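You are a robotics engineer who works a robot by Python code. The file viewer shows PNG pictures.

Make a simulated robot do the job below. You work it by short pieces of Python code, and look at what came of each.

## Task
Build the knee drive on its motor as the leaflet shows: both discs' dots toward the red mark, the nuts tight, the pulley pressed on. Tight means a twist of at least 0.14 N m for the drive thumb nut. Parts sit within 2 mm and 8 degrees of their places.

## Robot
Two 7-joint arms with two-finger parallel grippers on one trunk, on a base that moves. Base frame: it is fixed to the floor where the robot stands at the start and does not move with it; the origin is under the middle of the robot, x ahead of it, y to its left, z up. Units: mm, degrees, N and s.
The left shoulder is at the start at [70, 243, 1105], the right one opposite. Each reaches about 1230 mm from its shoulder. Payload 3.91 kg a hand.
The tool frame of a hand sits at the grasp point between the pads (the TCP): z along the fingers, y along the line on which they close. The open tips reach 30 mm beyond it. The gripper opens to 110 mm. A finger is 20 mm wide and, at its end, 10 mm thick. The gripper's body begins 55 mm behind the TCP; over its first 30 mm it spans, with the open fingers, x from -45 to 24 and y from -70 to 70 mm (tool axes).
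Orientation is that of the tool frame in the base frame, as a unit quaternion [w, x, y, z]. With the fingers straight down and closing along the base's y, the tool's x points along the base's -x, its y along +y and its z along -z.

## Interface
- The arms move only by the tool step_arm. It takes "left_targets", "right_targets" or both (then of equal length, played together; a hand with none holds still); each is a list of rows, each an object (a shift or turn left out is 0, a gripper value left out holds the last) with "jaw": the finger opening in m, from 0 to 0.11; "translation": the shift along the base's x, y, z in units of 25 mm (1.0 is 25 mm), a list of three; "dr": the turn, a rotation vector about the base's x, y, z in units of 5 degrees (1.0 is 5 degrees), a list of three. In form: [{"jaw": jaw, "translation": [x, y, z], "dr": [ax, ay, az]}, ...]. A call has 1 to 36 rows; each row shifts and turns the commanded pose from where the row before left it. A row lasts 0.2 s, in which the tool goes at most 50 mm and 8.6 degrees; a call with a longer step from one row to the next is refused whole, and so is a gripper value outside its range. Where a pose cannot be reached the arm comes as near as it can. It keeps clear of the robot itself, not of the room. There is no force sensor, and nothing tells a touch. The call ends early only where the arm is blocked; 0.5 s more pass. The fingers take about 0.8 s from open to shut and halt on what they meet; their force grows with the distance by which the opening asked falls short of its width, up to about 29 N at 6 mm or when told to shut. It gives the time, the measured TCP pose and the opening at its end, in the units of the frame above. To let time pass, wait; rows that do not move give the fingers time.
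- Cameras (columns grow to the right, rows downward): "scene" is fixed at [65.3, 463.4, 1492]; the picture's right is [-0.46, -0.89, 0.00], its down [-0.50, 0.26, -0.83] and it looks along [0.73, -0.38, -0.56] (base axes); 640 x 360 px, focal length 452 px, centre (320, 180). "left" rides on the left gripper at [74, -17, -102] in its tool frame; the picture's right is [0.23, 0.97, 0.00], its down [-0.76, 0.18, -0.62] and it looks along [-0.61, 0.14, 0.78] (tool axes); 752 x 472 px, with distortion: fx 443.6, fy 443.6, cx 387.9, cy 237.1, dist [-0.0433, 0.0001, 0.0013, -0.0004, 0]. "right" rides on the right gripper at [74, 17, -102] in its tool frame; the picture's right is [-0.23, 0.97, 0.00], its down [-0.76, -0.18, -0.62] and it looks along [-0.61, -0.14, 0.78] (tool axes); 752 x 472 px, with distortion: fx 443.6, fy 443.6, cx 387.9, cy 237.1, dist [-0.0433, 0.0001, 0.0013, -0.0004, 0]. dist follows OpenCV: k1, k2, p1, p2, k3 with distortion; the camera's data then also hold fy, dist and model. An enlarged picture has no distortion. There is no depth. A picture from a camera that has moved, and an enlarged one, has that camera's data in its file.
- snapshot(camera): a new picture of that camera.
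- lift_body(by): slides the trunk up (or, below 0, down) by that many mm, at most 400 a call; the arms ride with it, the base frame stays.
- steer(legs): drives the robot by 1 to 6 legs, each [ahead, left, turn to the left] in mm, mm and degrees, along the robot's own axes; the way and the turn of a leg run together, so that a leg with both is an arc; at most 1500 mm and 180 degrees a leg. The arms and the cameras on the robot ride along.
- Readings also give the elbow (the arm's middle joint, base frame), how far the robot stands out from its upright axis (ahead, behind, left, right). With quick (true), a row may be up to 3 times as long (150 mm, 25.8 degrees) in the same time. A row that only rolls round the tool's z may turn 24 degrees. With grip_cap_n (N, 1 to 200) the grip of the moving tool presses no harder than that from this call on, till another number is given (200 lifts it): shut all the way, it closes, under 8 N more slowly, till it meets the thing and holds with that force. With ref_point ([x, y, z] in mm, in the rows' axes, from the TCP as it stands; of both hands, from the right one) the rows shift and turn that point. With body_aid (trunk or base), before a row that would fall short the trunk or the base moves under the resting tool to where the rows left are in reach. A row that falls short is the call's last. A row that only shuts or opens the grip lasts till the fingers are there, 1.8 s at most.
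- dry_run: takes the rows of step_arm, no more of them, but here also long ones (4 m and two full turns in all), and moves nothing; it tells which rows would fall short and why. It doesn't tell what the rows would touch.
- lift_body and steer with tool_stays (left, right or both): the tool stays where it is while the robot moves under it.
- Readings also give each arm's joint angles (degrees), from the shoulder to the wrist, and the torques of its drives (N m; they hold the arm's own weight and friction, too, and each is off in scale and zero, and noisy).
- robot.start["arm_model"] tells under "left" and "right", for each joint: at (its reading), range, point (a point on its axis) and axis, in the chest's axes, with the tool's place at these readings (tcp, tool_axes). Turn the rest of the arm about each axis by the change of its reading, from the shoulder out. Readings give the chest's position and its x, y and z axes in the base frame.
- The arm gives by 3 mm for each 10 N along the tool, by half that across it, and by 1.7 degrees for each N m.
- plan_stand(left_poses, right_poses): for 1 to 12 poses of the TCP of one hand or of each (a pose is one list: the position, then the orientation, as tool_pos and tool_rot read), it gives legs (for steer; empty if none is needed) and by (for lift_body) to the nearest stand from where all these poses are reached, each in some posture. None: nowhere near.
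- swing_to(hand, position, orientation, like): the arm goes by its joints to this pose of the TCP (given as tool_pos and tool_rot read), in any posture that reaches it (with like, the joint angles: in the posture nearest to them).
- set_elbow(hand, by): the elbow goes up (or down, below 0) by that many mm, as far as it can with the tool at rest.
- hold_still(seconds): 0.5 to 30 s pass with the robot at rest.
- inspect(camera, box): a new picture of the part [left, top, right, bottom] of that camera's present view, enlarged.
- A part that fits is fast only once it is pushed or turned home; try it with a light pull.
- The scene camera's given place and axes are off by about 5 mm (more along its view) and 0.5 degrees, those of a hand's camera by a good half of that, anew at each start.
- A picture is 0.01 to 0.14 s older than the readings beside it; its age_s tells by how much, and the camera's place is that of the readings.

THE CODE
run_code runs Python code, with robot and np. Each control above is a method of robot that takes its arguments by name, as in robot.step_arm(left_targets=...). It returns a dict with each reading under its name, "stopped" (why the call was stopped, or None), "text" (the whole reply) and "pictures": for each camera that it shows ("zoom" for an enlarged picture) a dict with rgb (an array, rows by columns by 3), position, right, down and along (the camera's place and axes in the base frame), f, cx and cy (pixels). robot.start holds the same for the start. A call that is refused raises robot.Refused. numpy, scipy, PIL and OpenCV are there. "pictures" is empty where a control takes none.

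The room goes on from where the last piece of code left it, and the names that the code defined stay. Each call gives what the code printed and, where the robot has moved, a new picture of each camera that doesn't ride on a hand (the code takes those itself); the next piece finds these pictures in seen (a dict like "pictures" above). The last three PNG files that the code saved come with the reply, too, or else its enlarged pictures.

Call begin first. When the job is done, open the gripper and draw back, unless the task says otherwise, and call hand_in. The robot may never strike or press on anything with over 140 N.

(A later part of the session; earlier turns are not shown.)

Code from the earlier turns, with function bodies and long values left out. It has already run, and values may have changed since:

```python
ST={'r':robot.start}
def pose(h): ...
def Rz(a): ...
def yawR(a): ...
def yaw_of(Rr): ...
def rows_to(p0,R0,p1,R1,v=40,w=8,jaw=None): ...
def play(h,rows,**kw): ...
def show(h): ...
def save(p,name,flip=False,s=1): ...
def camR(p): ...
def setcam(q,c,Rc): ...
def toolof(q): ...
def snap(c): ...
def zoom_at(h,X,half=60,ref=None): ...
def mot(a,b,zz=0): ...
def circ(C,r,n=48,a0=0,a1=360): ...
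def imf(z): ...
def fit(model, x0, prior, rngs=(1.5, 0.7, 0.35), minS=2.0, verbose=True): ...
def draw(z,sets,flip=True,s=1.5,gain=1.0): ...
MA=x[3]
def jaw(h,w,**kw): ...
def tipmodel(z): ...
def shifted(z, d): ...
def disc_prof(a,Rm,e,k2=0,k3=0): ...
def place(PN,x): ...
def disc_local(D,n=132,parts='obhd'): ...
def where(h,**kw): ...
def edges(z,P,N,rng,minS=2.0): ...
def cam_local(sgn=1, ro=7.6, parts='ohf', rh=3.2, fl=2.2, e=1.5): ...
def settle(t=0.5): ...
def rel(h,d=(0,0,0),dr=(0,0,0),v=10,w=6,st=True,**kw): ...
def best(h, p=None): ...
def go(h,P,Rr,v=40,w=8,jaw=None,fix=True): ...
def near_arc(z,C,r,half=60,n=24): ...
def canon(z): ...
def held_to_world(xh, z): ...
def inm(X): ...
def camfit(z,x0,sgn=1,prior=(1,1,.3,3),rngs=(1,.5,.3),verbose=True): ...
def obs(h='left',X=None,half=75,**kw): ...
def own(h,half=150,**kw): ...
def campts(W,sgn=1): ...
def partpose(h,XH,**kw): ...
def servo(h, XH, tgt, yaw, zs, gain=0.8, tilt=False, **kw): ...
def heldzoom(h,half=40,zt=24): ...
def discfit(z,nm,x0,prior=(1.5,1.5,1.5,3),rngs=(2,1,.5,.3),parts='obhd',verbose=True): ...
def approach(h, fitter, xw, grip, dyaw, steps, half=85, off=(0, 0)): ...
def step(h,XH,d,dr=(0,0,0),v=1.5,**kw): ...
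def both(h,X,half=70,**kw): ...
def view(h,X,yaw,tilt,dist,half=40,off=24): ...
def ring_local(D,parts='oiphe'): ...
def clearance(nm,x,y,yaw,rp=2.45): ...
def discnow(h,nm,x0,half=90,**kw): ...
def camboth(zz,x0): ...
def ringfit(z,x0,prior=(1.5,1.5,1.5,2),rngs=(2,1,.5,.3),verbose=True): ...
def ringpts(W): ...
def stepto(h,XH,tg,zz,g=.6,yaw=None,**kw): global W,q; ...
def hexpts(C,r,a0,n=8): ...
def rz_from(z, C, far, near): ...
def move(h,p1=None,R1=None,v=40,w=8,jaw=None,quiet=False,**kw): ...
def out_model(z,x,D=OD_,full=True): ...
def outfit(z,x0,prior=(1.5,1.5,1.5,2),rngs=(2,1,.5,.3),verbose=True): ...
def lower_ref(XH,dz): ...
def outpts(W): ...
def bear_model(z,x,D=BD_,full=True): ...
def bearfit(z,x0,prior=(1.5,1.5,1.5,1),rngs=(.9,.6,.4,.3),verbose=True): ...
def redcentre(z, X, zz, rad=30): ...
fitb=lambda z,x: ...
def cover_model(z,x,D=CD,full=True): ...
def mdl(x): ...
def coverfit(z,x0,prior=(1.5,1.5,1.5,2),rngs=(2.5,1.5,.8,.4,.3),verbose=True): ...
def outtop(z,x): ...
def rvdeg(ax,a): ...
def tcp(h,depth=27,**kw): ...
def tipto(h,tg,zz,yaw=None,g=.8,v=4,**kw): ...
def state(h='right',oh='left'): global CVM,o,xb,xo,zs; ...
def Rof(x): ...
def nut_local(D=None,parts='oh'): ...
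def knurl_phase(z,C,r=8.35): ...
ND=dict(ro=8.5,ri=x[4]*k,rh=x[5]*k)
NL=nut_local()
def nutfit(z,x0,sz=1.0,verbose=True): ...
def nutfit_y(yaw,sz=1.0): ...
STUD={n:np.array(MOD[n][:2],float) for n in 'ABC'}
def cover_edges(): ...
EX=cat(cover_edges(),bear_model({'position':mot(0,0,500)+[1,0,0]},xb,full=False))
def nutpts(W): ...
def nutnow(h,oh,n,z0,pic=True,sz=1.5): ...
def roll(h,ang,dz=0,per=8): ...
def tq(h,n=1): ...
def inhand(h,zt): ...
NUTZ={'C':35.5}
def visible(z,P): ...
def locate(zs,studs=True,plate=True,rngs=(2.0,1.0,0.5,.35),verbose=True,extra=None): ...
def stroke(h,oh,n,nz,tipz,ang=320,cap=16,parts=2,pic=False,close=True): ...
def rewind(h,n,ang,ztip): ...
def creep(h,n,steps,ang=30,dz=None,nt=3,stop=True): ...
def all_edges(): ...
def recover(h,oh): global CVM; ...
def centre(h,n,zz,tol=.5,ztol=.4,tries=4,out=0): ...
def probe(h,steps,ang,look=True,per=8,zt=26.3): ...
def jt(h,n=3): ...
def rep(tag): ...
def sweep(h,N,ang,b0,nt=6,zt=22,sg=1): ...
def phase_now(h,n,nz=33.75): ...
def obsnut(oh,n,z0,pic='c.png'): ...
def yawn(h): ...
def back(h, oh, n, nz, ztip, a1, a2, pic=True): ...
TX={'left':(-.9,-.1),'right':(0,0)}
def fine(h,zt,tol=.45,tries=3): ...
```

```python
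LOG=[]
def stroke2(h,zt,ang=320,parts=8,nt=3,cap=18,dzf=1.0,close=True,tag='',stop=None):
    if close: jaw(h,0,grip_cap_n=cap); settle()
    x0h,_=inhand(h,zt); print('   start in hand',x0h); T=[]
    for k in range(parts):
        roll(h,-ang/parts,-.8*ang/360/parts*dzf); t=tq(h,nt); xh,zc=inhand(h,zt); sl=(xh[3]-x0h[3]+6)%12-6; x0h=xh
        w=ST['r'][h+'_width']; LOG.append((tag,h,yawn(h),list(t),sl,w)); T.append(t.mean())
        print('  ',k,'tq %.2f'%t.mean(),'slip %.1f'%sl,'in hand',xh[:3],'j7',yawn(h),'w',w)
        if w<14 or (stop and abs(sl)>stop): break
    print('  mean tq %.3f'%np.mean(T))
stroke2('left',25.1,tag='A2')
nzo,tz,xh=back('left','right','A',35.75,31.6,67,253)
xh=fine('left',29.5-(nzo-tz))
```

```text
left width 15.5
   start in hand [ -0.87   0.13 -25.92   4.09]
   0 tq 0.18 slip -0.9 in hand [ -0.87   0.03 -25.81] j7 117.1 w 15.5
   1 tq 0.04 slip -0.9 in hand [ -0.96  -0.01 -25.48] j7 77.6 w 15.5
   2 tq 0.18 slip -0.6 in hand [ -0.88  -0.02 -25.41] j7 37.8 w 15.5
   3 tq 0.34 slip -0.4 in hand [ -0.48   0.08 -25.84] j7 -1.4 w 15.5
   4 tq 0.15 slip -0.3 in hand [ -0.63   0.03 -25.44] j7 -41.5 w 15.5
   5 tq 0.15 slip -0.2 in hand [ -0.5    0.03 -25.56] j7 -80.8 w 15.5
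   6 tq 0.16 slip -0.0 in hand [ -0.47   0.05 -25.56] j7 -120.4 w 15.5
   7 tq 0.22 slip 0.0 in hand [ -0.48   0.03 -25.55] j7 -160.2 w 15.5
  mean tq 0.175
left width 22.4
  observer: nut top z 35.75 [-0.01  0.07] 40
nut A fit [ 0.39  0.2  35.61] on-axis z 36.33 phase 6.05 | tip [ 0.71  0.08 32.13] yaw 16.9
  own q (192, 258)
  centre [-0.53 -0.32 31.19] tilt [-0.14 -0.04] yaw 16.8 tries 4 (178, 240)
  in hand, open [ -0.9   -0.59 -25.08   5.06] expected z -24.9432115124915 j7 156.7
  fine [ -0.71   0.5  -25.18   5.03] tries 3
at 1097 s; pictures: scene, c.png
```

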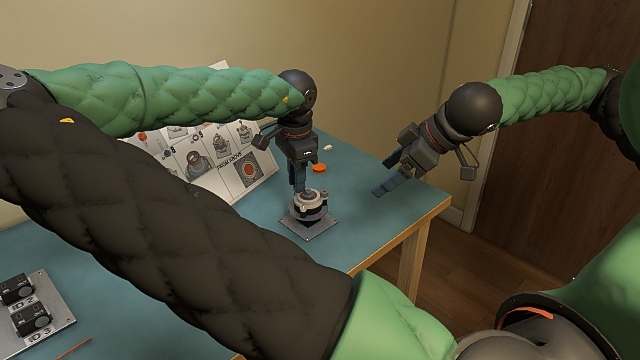

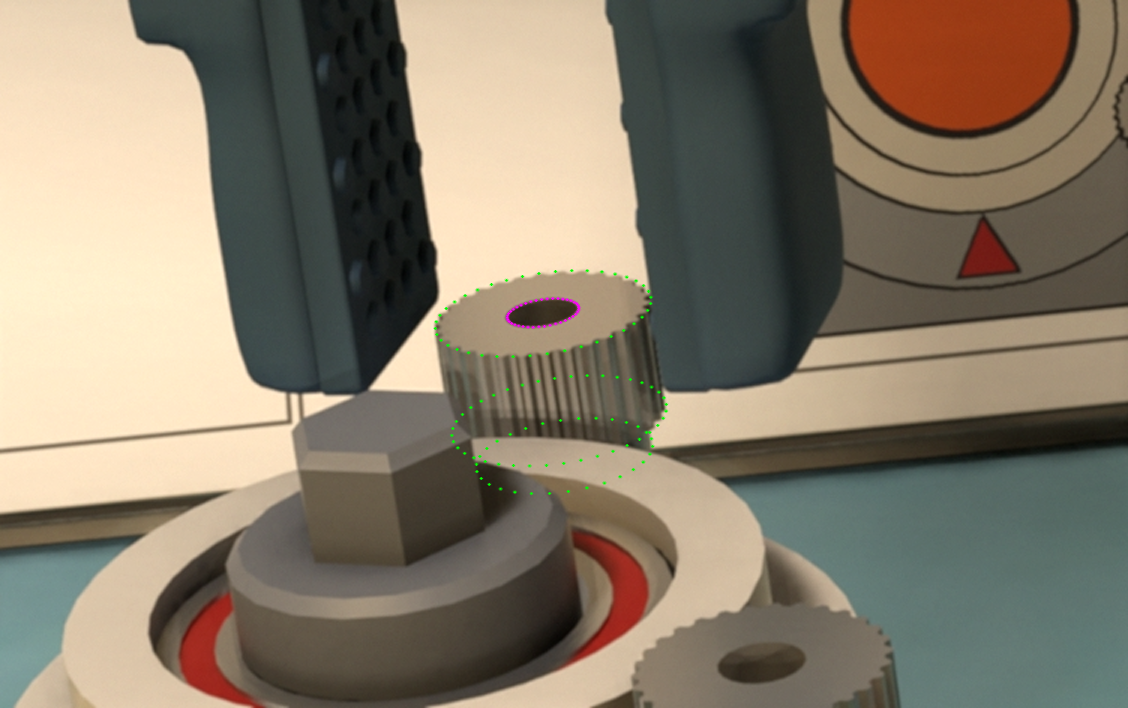

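```python
stroke2('left',25.1,tag='A3',dzf=0.3)
nzo,tz,xh=back('left','right','A',35.05,31.2,67,253)
xh=fine('left',29.5-(nzo-tz))
assert 30.7<tz
stroke2('left',29.5-(nzo-tz),tag='A4',dzf=0.2,stop=3)
nzo,tz,xh=back('left','right','A',34.35,31.0,67,253)
```

```text
left width 15.8
   start in hand [ -0.38   0.09 -25.52   4.48]
   0 tq 0.11 slip -1.0 in hand [ -0.55   0.05 -25.27] j7 117.5 w 15.7
   1 tq 0.12 slip -0.7 in hand [ -0.72   0.01 -25.07] j7 78.0 w 15.7
   2 tq 0.23 slip -0.4 in hand [ -0.72   0.04 -25.14] j7 38.2 w 15.7
   3 tq 0.17 slip -0.6 in hand [ -0.53   0.03 -25.54] j7 -1.4 w 15.7
   4 tq 0.20 slip -0.4 in hand [ -0.42   0.03 -25.67] j7 -41.0 w 15.7
   5 tq 0.16 slip -0.4 in hand [ -0.39   0.06 -25.67] j7 -80.4 w 15.7
   6 tq 0.07 slip -0.1 in hand [ -0.4    0.04 -25.61] j7 -120.2 w 15.7
   7 tq 0.12 slip 0.1 in hand [ -0.39   0.07 -25.63] j7 -160.3 w 15.7
  mean tq 0.148
left width 22.5
  observer: nut top z 35.03 [-0.01  0.07] 40
nut A fit [ 0.34  0.16 35.01] on-axis z 35.62 phase 5.85 | tip [-0.01  0.53 31.58] yaw 16.8
  own q (197, 262)
  centre [ 0.63 -0.4  31.04] tilt [-0.23  0.13] yaw 16.8 tries 4 (175, 234)
  in hand, open [ -1.73  -0.4  -25.73   4.86] expected z -25.516206039526836 j7 156.8
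  fine [ -0.91  -0.31 -25.74   4.9 ] tries 2
left width 15.9
   start in hand [ -0.82   0.05 -25.63   4.66]
   0 tq 0.09 slip -1.2 in hand [ -0.85   0.04 -25.61] j7 117.8 w 15.8
   1 tq 0.21 slip -0.9 in hand [ -0.97   0.01 -25.27] j7 78.3 w 15.8
   2 tq 0.19 slip -0.5 in hand [ -0.77  -0.   -25.47] j7 38.0 w 15.8
   3 tq 0.04 slip -0.7 in hand [ -0.49   0.04 -25.87] j7 -1.4 w 15.8
   4 tq 0.10 slip -0.1 in hand [ -0.44   0.03 -25.93] j7 -40.9 w 15.8
   5 tq 0.10 slip -0.2 in hand [ -0.55   0.02 -25.72] j7 -80.5 w 15.8
   6 tq 0.14 slip 0.0 in hand [ -0.53   0.06 -25.8 ] j7 -120.5 w 15.8
   7 tq 0.21 slip -0.1 in hand [ -0.45   0.04 -26.07] j7 -160.5 w 15.8
  mean tq 0.135
left width 22.4
  observer: nut top z 34.32 [-0.01  0.07] 40
nut A fit [ 0.34  0.17 34.29] on-axis z 34.91 phase 6.11 | tip [-0.31 -0.43 30.17] yaw 16.8
  own q (195, 263)
  centre [ 0.56 -0.12 31.12] tilt [-0.03  0.13] yaw 16.8 tries 4 (175, 231)
  in hand, open [ -0.87   1.14 -26.42   5.05] expected z -26.298597844647077 j7 157.2
at 1176 s; pictures: scene, c.png
```

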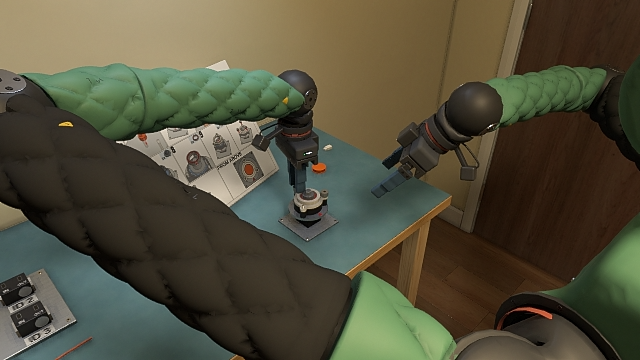

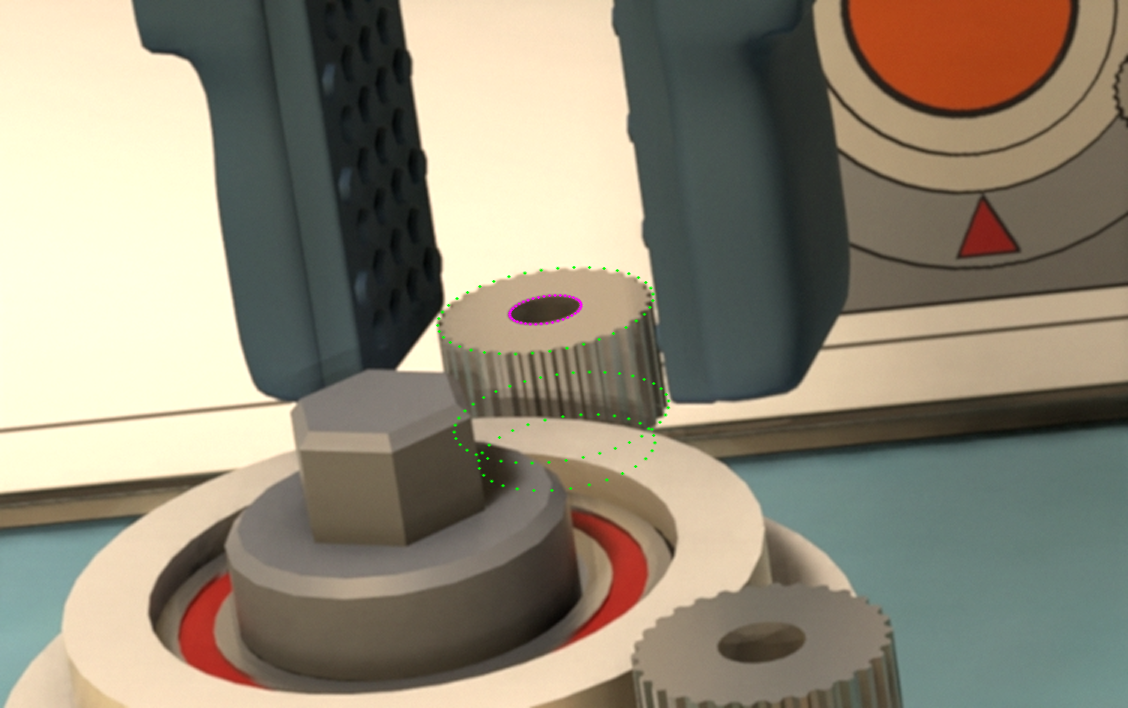

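```python
def curve(h,zt,N,ang=10,nt=5,b0=0,sg=1,lim=160):
    x0h,_=inhand(h,zt); out=[]; cum=0
    for k in range(N):
        if abs(yawn(h)+(-ang if h=='left' else ang))>lim+6: break
        r=roll(h,-ang); t0=r[h+'_joint torques'][6]; t=tq(h,nt); xh,_=inhand(h,zt); sl=(xh[3]-x0h[3]+1.5)%12-1.5; x0h=xh; cum+=ang-sl
        w=ST['r'][h+'_width']; out.append((cum,sl,sg*(t0-b0),sg*(t.mean()-b0),w,*xh[:3],yawn(h)))
        if w<14: break
    out=np.array(out)
    for o in out: print('turn %6.1f slip %5.1f imm %5.2f tq %5.2f w %.1f hand %5.2f %5.2f %6.2f j7 %.0f'%tuple(o))
    return out
xh=fine('left',26.4)
jaw('left',0,grip_cap_n=200); settle()
cA=curve('left',26.4,31,b0=.15,sg=-1)
```

```text
fine [ -0.55  -0.24 -26.43   5.1 ] tries 1
left width 15.3
turn   10.9 slip  -0.9 imm -0.06 tq -0.01 w 15.3 hand -0.55  0.11 -26.80 j7 147
turn   21.5 slip  -0.6 imm -0.09 tq -0.07 w 15.3 hand -0.74  0.01 -26.37 j7 138
turn   31.9 slip  -0.4 imm -0.11 tq  0.05 w 15.3 hand -0.61  0.09 -26.54 j7 127
turn   42.1 slip  -0.2 imm -0.10 tq -0.05 w 15.2 hand -0.48  0.04 -26.72 j7 117
turn   52.5 slip  -0.4 imm -0.12 tq  0.01 w 15.2 hand -0.56  0.03 -26.51 j7 107
turn   62.9 slip  -0.4 imm -0.16 tq  0.09 w 15.2 hand -0.54  0.03 -26.48 j7 98
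turn   73.0 slip  -0.1 imm  0.02 tq -0.09 w 15.2 hand -0.44  0.06 -26.63 j7 88
turn   83.0 slip   0.0 imm  0.06 tq  0.03 w 15.2 hand -0.59  0.02 -26.39 j7 78
turn   93.0 slip   0.0 imm  0.11 tq -0.06 w 15.2 hand -0.58  0.02 -26.41 j7 68
turn  103.0 slip   0.0 imm -0.18 tq  0.07 w 15.2 hand -0.60 -0.00 -26.38 j7 58
turn  112.9 slip   0.0 imm  0.15 tq -0.04 w 15.2 hand -0.54 -0.01 -26.47 j7 48
turn  122.9 slip   0.1 imm  0.08 tq -0.01 w 15.2 hand -0.49  0.01 -26.53 j7 38
turn  132.9 slip  -0.0 imm  0.05 tq -0.01 w 15.2 hand -0.54 -0.00 -26.43 j7 29
turn  142.9 slip  -0.1 imm  0.04 tq  0.05 w 15.2 hand -0.41  0.04 -26.66 j7 19
turn  152.5 slip   0.4 imm -0.13 tq -0.02 w 15.2 hand -0.23  0.09 -26.93 j7 9
turn  162.3 slip   0.2 imm  0.03 tq  0.05 w 15.2 hand -0.19  0.07 -26.96 j7 -1
turn  171.7 slip   0.6 imm  0.26 tq  0.01 w 15.3 hand -0.24  0.06 -26.83 j7 -11
turn  181.3 slip   0.4 imm  0.13 tq  0.07 w 15.3 hand -0.21  0.08 -26.86 j7 -21
turn  190.7 slip   0.7 imm  0.08 tq  0.04 w 15.3 hand -0.24  0.06 -26.72 j7 -31
turn  200.5 slip   0.2 imm  0.04 tq  0.03 w 15.3 hand -0.27  0.06 -26.60 j7 -41
turn  210.2 slip   0.3 imm  0.14 tq  0.06 w 15.3 hand -0.39 -0.00 -26.41 j7 -51
turn  219.9 slip   0.3 imm  0.17 tq  0.02 w 15.3 hand -0.41 -0.01 -26.38 j7 -60
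turn  221.9 slip   8.1 imm  0.16 tq  0.02 w 15.6 hand -0.24 -0.02 -26.70 j7 -70
turn  221.9 slip  10.0 imm -0.08 tq -0.12 w 15.6 hand -0.20 -0.04 -26.86 j7 -80
turn  233.0 slip  -1.1 imm -0.16 tq -0.12 w 15.2 hand -0.06  0.03 -26.99 j7 -91
turn  233.7 slip   9.4 imm -0.01 tq  0.10 w 15.3 hand -0.65 -0.04 -26.75 j7 -100
turn  233.8 slip   9.9 imm  0.01 tq -0.08 w 15.7 hand -0.48 -0.05 -26.55 j7 -110
turn  234.0 slip   9.8 imm  0.02 tq -0.00 w 15.6 hand -0.12 -0.01 -26.70 j7 -120
turn  234.4 slip   9.6 imm -0.05 tq  0.00 w 15.3 hand -0.59  0.01 -26.67 j7 -130
turn  234.4 slip  10.0 imm  0.02 tq  0.07 w 15.7 hand -0.80  0.13 -26.77 j7 -140
turn  234.7 slip   9.7 imm -0.15 tq -0.04 w 15.8 hand -0.62 -0.01 -26.95 j7 -150
at 1281 s; pictures: scene, 3345_zoom.png, 3353_zoom.png, 3361_zoom.png
```

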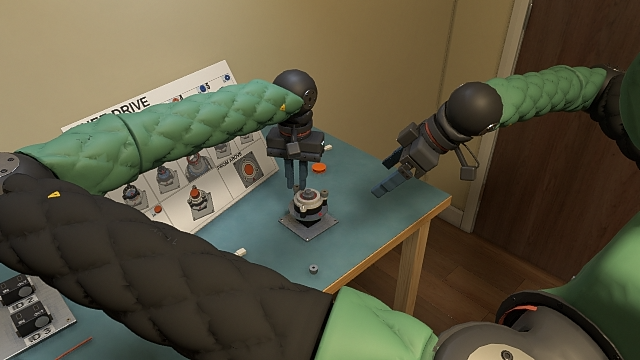

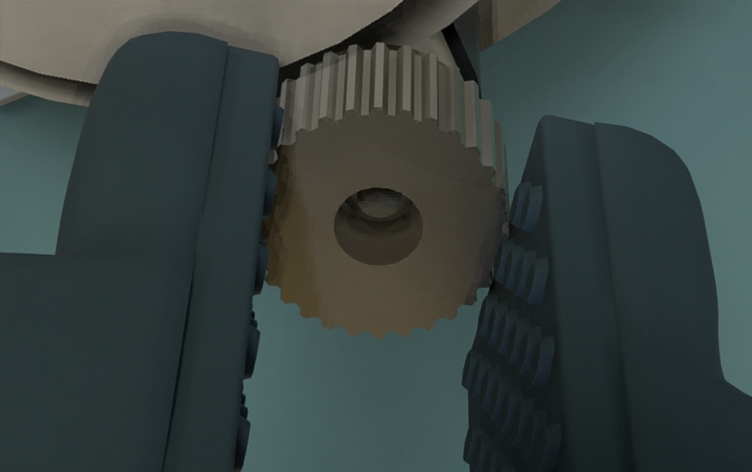

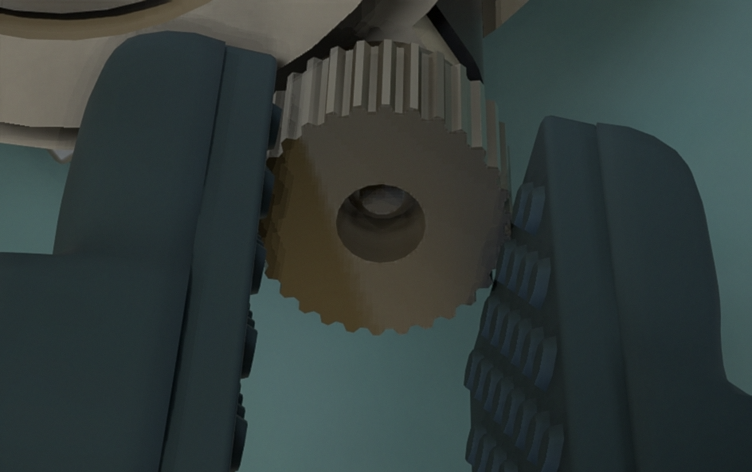

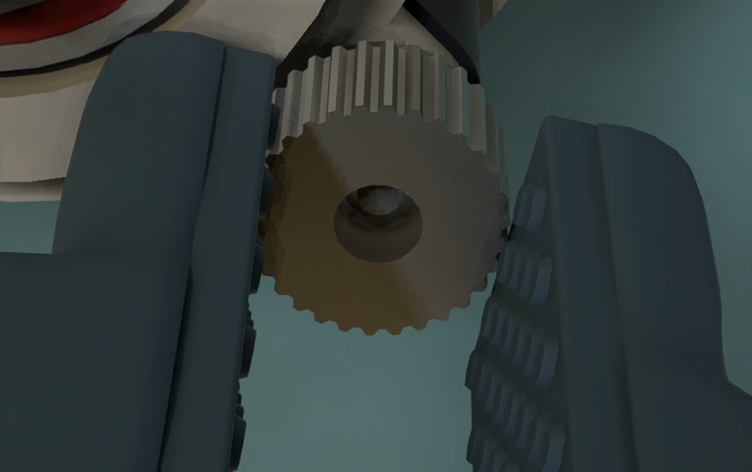

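```python
jaw('left',22.5); roll('left',57); settle()
nzo,oz=obsnut('right','A',33.85); NUTZ['A']=nzo
m=centre('left','A',31.0,tol=.6,ztol=.35,tries=4)
ph,x,z=phase_now('left','A',nzo); print('phase',ph)
for k,a in enumerate([45,40,35]):
    roll('left',a); settle(); xh=fine('left',26.6,tries=1)
    jaw('left',0,grip_cap_n=200); settle()
    r=play('left',[{'dr':[0,0,-a/3/5]}]*3,quick=True)
    t0=r['left_joint torques'][6]; w=r['left_width']
    jaw('left',22.5); settle()
    p2,x,z=phase_now('left','A',nzo); print(a,'adv %.1f'%((ph-p2+2)%12-2),'tq',t0,'w',w,'yaw',yaw_of(pose('left')[1])); ph=p2
nzo,oz=obsnut('right','A',33.85)
```

```text
left width 22.8
  observer: nut top z 34.03 [-0.02  0.09] 40
  centre [-0.07  0.09 31.24] tilt [-0.03 -0.08] yaw 17.0 tries 0 (173, 235)
phase 11.778673198059638
  fine [ -1.24   0.04 -26.71   2.62] tries 1
left width 15.7
left width 22.5
45 adv 9.1 tq 0.3 w 15.6 yaw 17.248440494127998
  fine [ -0.88  -0.09 -26.87  10.04] tries 1
left width 15.7
left width 22.3
40 adv -0.2 tq 0.27 w 15.6 yaw 16.9085067744325
  fine [ -0.78   0.27 -26.83   3.44] tries 1
left width 15.5
left width 22.5
35 adv -0.0 tq 0.28 w 15.5 yaw 17.361810446719325
  observer: nut top z 34.03 [-0.02  0.09] 40
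at 1304 s; pictures: scene, c.png
```

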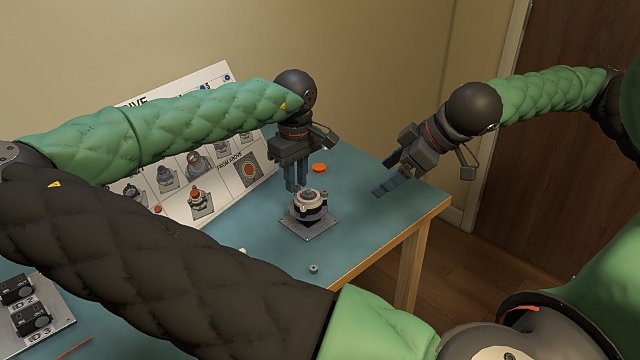

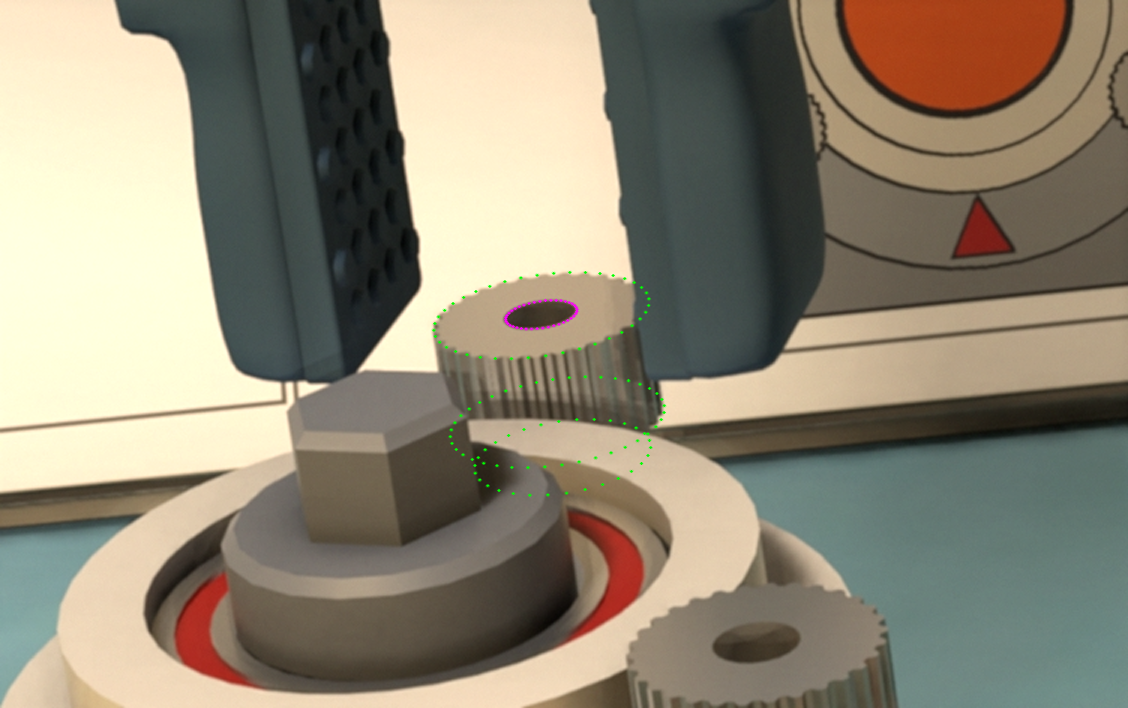

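```python
zc_,oz=obsnut('right','C',33.9,'b.png')
m=centre('left','A',31,tol=.6,ztol=1,tries=3,out=1.5)
m=centre('left','A',27.2,tol=.6,ztol=.5,tries=3,out=1.5)
ph,x,z=phase_now('left','A',34.0); print('phase',ph); save(draw(z,[place(NL,x)[0]],gain=1.5),'a.png')
roll('left',-13); settle()
for k,(a,n) in enumerate([(26,2),(26,1),(26,4),(20,1)]):
    roll('left',a); settle()
    jaw('left',0,grip_cap_n=200); settle()
    r=play('left',[{'dr':[0,0,-(a-.3)/n/5]}]*n,quick=True)
    t0=r['left_joint torques'][6]; w=r['left_width']
    jaw('left',22.5); settle()
    p2,x,z=phase_now('left','A',34.0); print(a,'adv %.1f'%((ph-p2+2)%12-2),'tq',t0,'w',w,'yaw',yaw_of(pose('left')[1])); ph=p2
nzo,oz=obsnut('right','A',34)
```

```text
observer: nut top z 33.87 [-0.01  0.  ] 40
  centre [ 0.65 -0.18 31.44] tilt [-0.12  0.08] yaw 17.3 tries 3 (171, 230)
  centre [ 0.41  0.28 27.42] tilt [-0.07  0.13] yaw 17.3 tries 3 (167, 226)
phase 2.914311910369525
left width 15.7
left width 22.6
26 adv 0.2 tq 0.21 w 15.6 yaw 4.357401812362343
left width 15.7
left width 22.4
26 adv 0.4 tq -0.07 w 15.4 yaw 4.815683665976174
left width 15.8
left width 22.4
26 adv 0.2 tq 0.17 w 15.6 yaw 5.272228466384572
left width 15.8
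left width 22.5
20 adv 0.2 tq 0.15 w 15.4 yaw 5.2729761944645315
  observer: nut top z 34.02 [-0.01  0.07] 40
at 1330 s; pictures: scene, b.png, a.png, c.png
```

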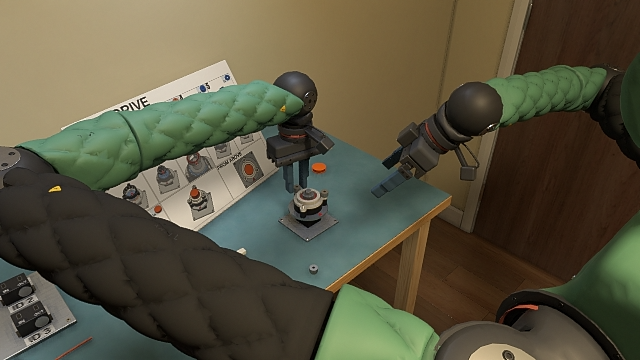

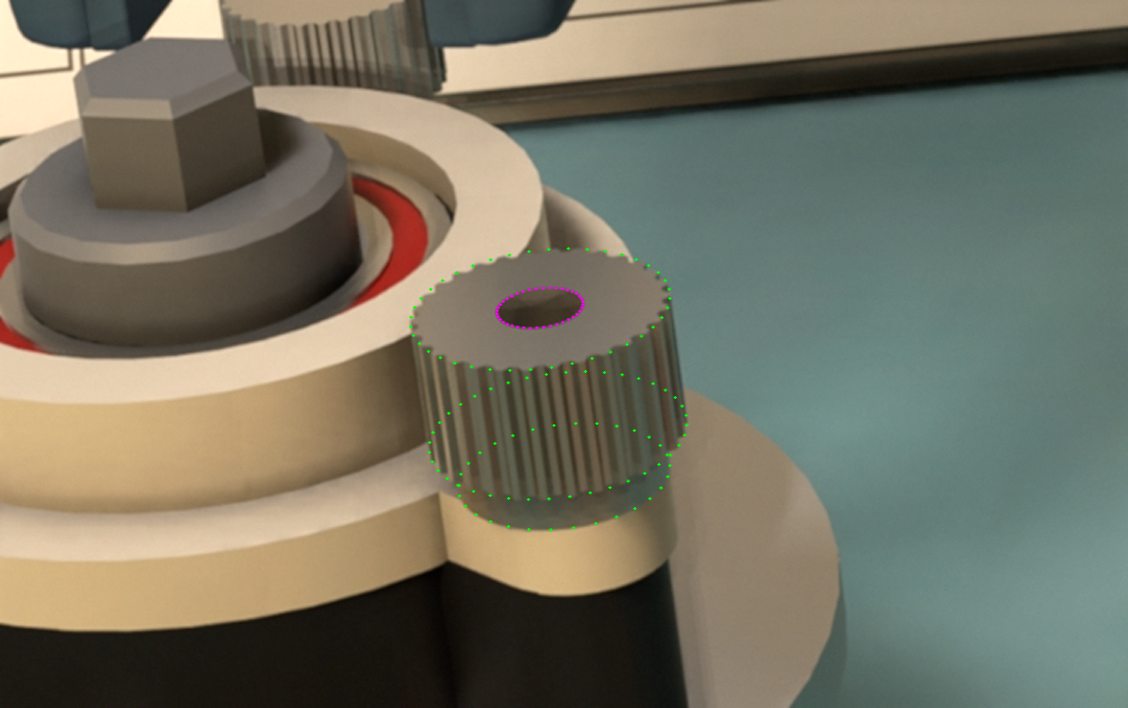

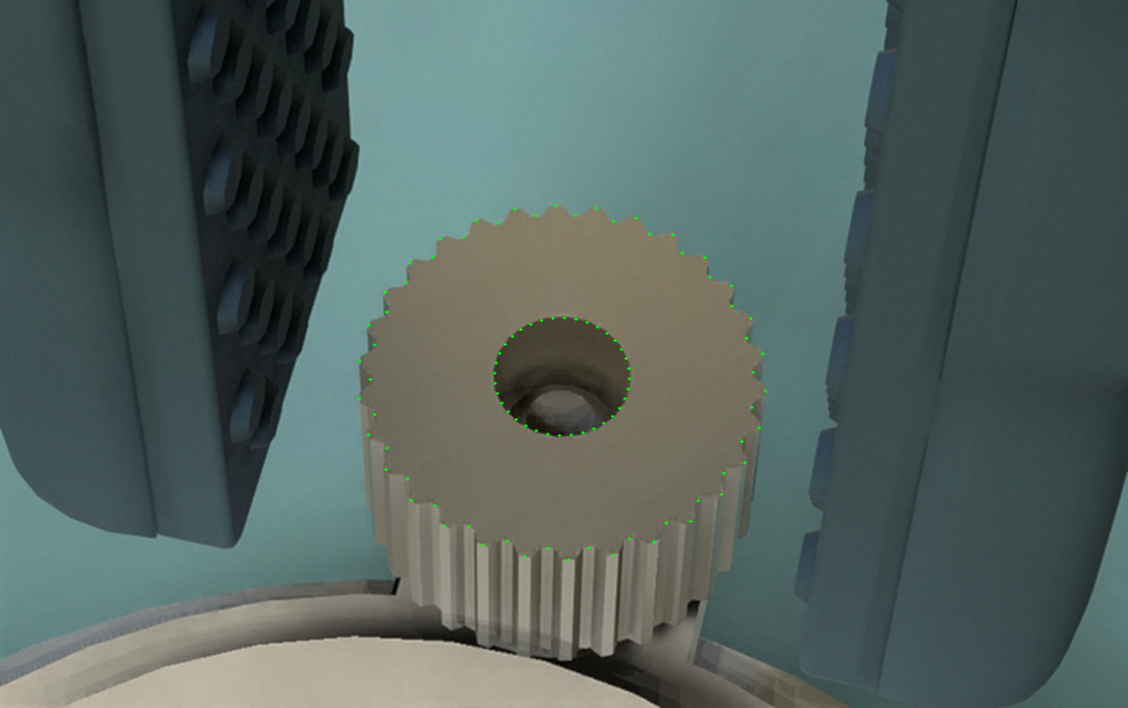

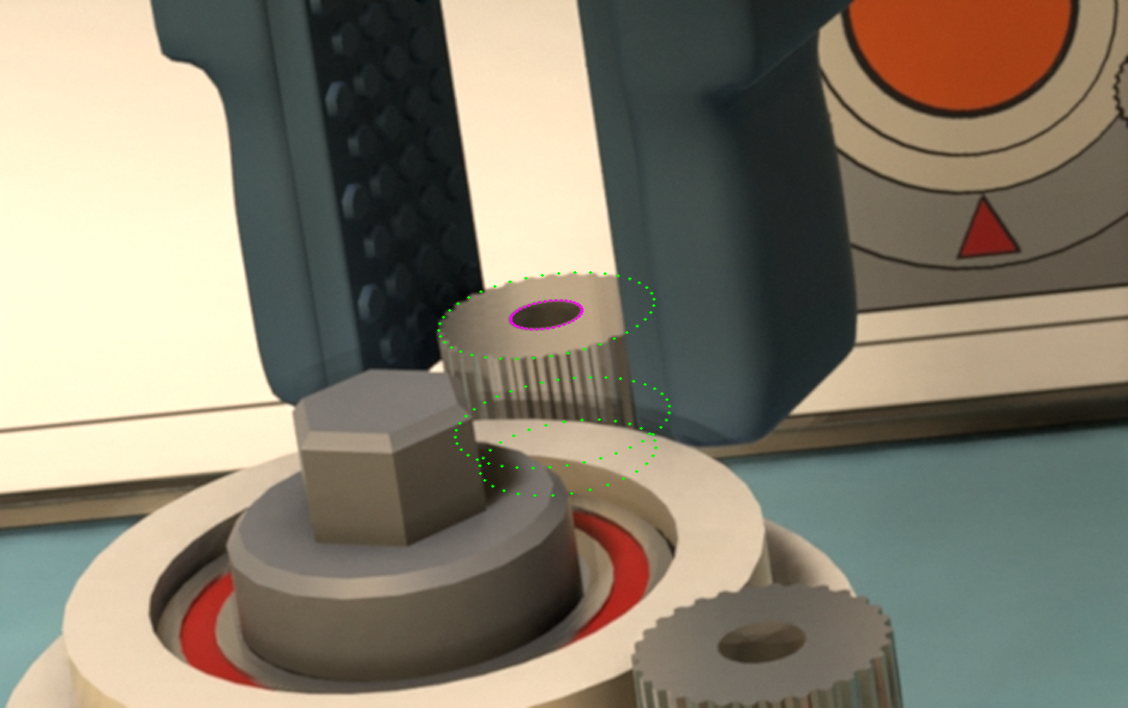

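```python
rel('left',(0,0,25),v=6); rel('left',(0,0,40),v=15)
go('left',[720,200,1010],yawR(60),fix=False,jaw=40)
p0,R0=pose('left')
for tgt in [([629,187,960],90),([629,187,884],90)]:
    print(robot.dry_run(left_targets=rows_to(p0,R0,np.array(tgt[0],float),yawR(tgt[1]),40,8))['text'])
p=snap('left'); save(p['rgb'],'b.png')
```

```text
left t 1335.8 [ 720.6  199.1 1011.4] yaw 60.1 zax [-0.005, 0.004, -1.0] w 40.4 J [113.0, 53.3, -103.5, 125.2, -76.2, 86.6, -50.1]
every row is in reach
every row is in reach
at 1336 s; pictures: scene, b.png
```

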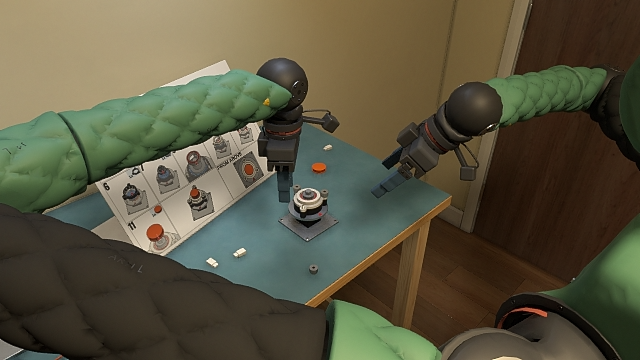

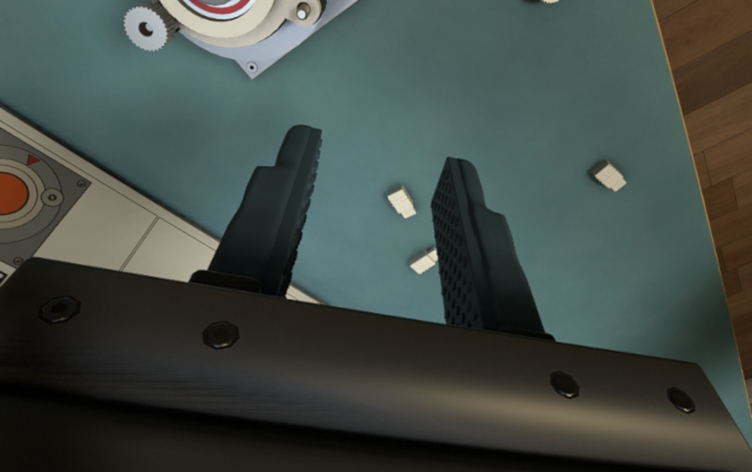

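```python
jaw('right',20)
go('left',[660,200,1000],yawR(137),fix=False)
go('left',[629,190,965],yawR(137),fix=False)
p=snap('left'); z=zoom_at('left',np.array([629,189,863.]),45,p)
xn=nutfit(z,[629,189,862.7]); print(xn); save(draw(z,[place(NL,xn)[0]],gain=1.2),'a.png')
```

```text
right width 20.4
left t 1340.8 [658.4 199.2 998.5] yaw 136.9 zax [0.003, 0.003, -1.0] w 40.4 J [117.5, 55.4, -108.2, 133.3, -76.1, 83.2, 31.5]
left t 1342.1 [628.  191.2 968.3] yaw 136.9 zax [0.003, 0.003, -1.0] w 40.4 J [116.1, 55.2, -110.0, 137.4, -79.4, 80.7, 35.7]
fit [626.88 188.89 862.16   3.93] inl 96/96/96 med 0.006
[626.88 188.89 862.16   3.93]
at 1342 s; pictures: scene, a.png
```

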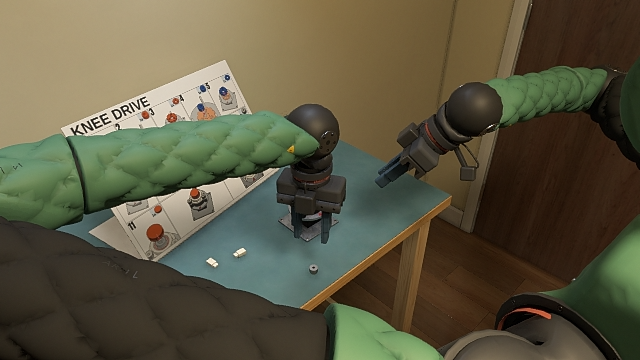

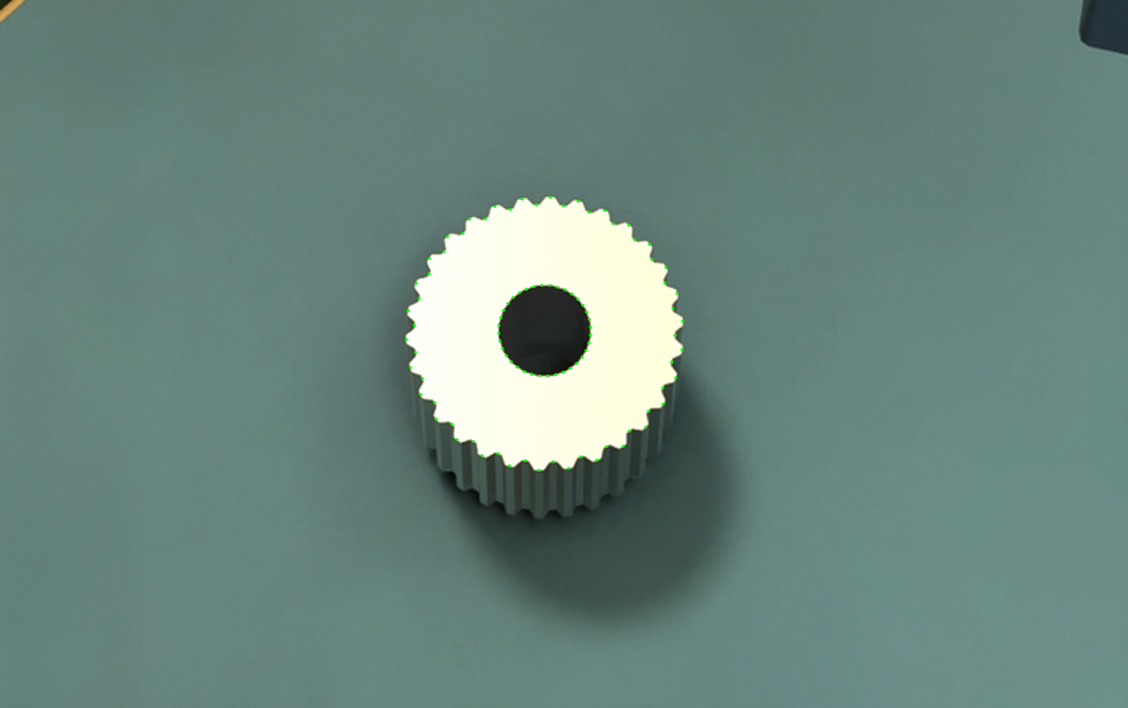

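```python
xn[3]=137
xn,z=approach('left',nutfit_y(137),xn,22.7,0,[50,25,12,3,0,None],half=45)
P,Rr=toolof(z); e=Rr.inv().apply(xn[:3]-P)
assert np.linalg.norm(e-[0,0,22.9])<1.8,e
jaw('left',0,grip_cap_n=18); settle()
rel('left',(0,0,15),v=5)
zc=heldzoom('left',45); XH=np.array([*nutfit(zc,[0,.1,-23]),0,0]); save(draw(zc,[place(NL,XH[:4])[0]],gain=1.4),'a.png'); XH[3]=0; print(XH); show('left')
```

```text
in tool [ -0.6    4.44 103.32] yaw 0.10900901982478217
  in tool [ 0.01  0.03 72.33] yaw 0.04354050469453341
  in tool [-0.76  0.05 47.64] yaw -0.4126062151556482
  in tool [ 0.37 -0.27 35.34] yaw 0.07269051888562217
  in tool [ 0.09 -0.28 26.  ] yaw 0.04744186950293283
  in tool [-0.33  0.01 22.63] yaw 0.13359765130263668
left width 16.0
fit [  0.22   0.   -21.93  11.17] inl 92/95/96 med 0.025
[  0.22   0.   -21.93   0.     0.     0.  ]
left t 1352.6 [627.  189.2 899.2] yaw 136.8 zax [0.006, -0.002, -1.0] w 16.0 J [111.0, 54.5, -113.9, 138.3, -87.5, 76.6, 38.0]
at 1353 s; pictures: scene, a.png
```

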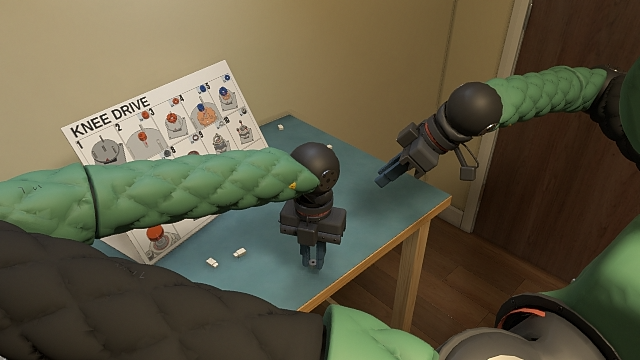

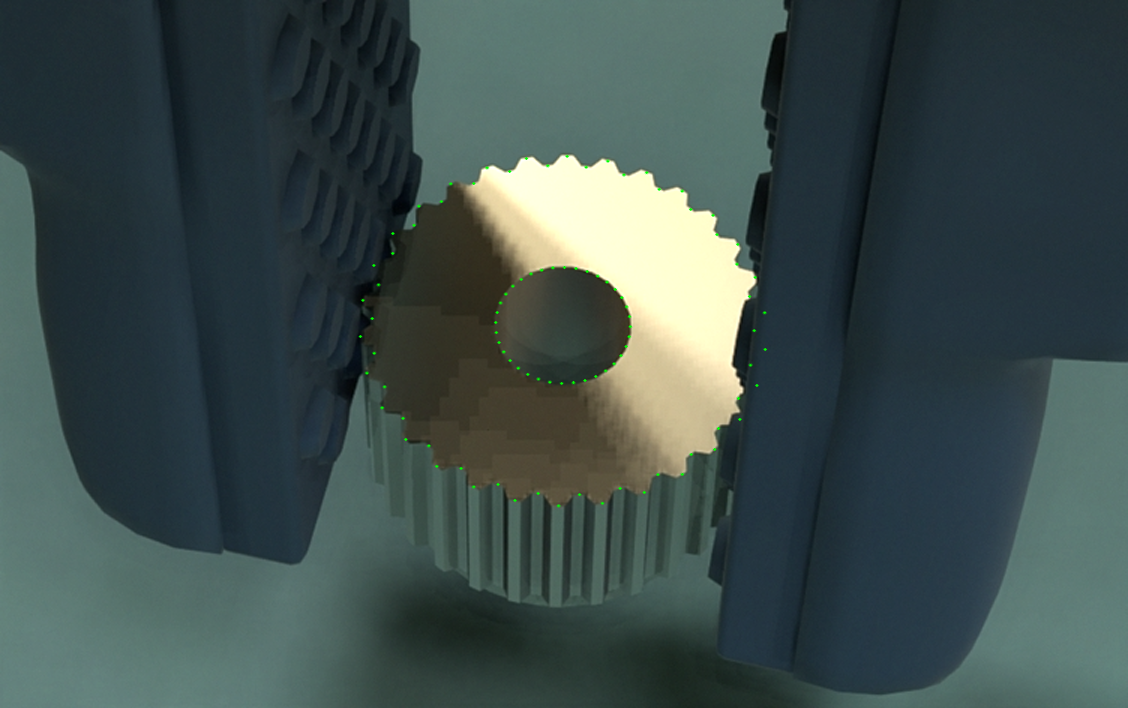

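```python
rel('left',(0,0,90),v=20)
B=mot(*STUD['B'],0)
go('left',[B[0],B[1],990],yawR(MA+120),fix=False)
jaw('right',90)
W,q=servo('left',XH,STUD['B'],120,[55,48,45],tilt=True,extra=EX)
print(ST['q'])
save(draw(q,[nutpts(W[:3])],gain=1.3),'a.png')
o=obs('right',X=mot(0,0,20),half=60,extra=EX,verbose=True); oz=zoom_at('right',mot(*STUD['B'],35),40); setcam(oz,o['position'],camR(o)); save(draw(oz,[nutpts(W[:3])],gain=1.4),'c.png')
```

```text
left t 1356.2 [740.  155.9 990.8] yaw 136.8 zax [-0.004, -0.0, -1.0] w 16.0 J [114.0, 47.0, -108.1, 122.6, -76.6, 81.3, 28.9]
right width 90.2
at [-17.57  30.33  74.34] yaw err -0.37 tilt [-0.29  0.3 ]
at [-18.19  31.15  54.76] yaw err 0.04 tilt [-0.18  0.05]
at [-18.09  31.36  47.43] yaw err -0.01 tilt [-0.19  0.03]
at [-18.4   31.62  44.9 ] yaw err 0.03 tilt [ 0.25 -0.14]
(179, 243)
   locate [ 0.24  1.55 -0.37  0.07  0.    0.05] 208 251
at 1362 s; pictures: scene, a.png, c.png
```

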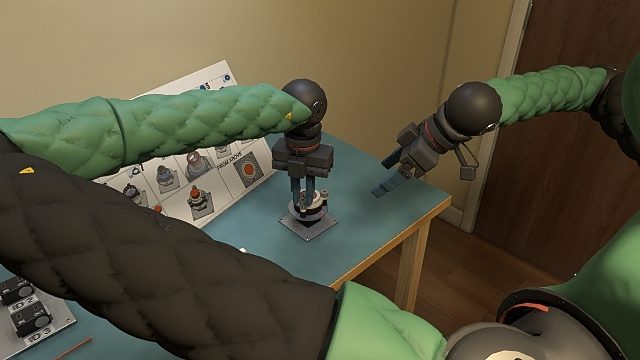

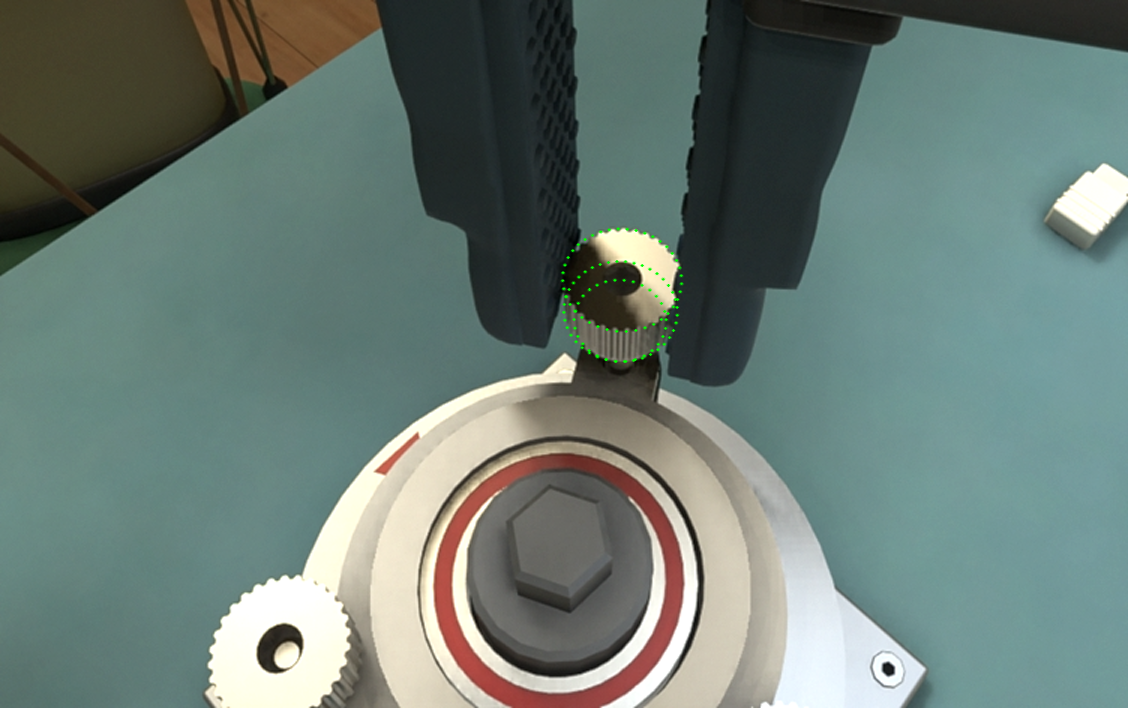

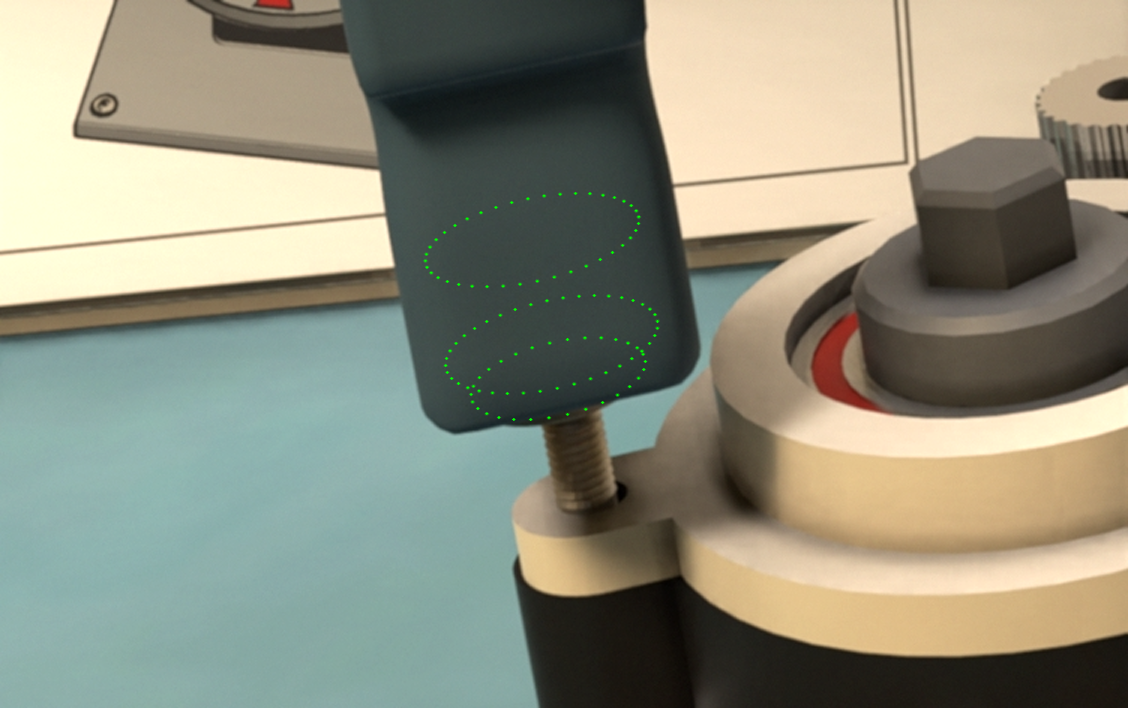

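```python
for zz in [43.5,42,40.5,39.3,38.4]:
    stepto('left',XH,STUD['B'],zz,extra=EX)
zc=heldzoom('left',45); print('in hand',nutfit(zc,XH[:3]))
m=inm(W); assert np.linalg.norm(m[:2]-STUD['B'])<1 and m[2]<39.2
jaw('left',22.5); settle()
nz,x,tip=nutnow('left','right','B',37.2,pic=True); NUTZ['B']=nz
```

```text
step [ 0.24 -0.27 -1.4 ] -> [-18.12  31.52  43.83] yaw 120.01 tilt [ 0.22 -0.16]
step [ 0.07 -0.21 -1.83] -> [-18.44  30.51  42.15] yaw 120.05 tilt [ 0.22 -0.19]
step [ 0.26  0.4  -1.65] -> [-18.25  31.34  40.31] yaw 120.00 tilt [ 0.24 -0.17]
step [ 0.15 -0.1  -1.01] -> [-17.75  30.93  39.76] yaw 120.00 tilt [ 0.24 -0.17]
step [-0.15  0.15 -1.36] -> [-17.71  31.28  37.91] yaw 119.94 tilt [ 0.25 -0.17]
fit [  0.16  -0.02 -22.5   11.32] inl 89/94/96 med 0.025
in hand [  0.16  -0.02 -22.5   11.32]
left width 24.0
nut B fit [ 0.35  0.13 37.27] on-axis z 37.05 phase 11.35 | tip [ 0.37  0.09 31.01] yaw 136.7
at 1369 s; pictures: scene, a.png, c.png
```

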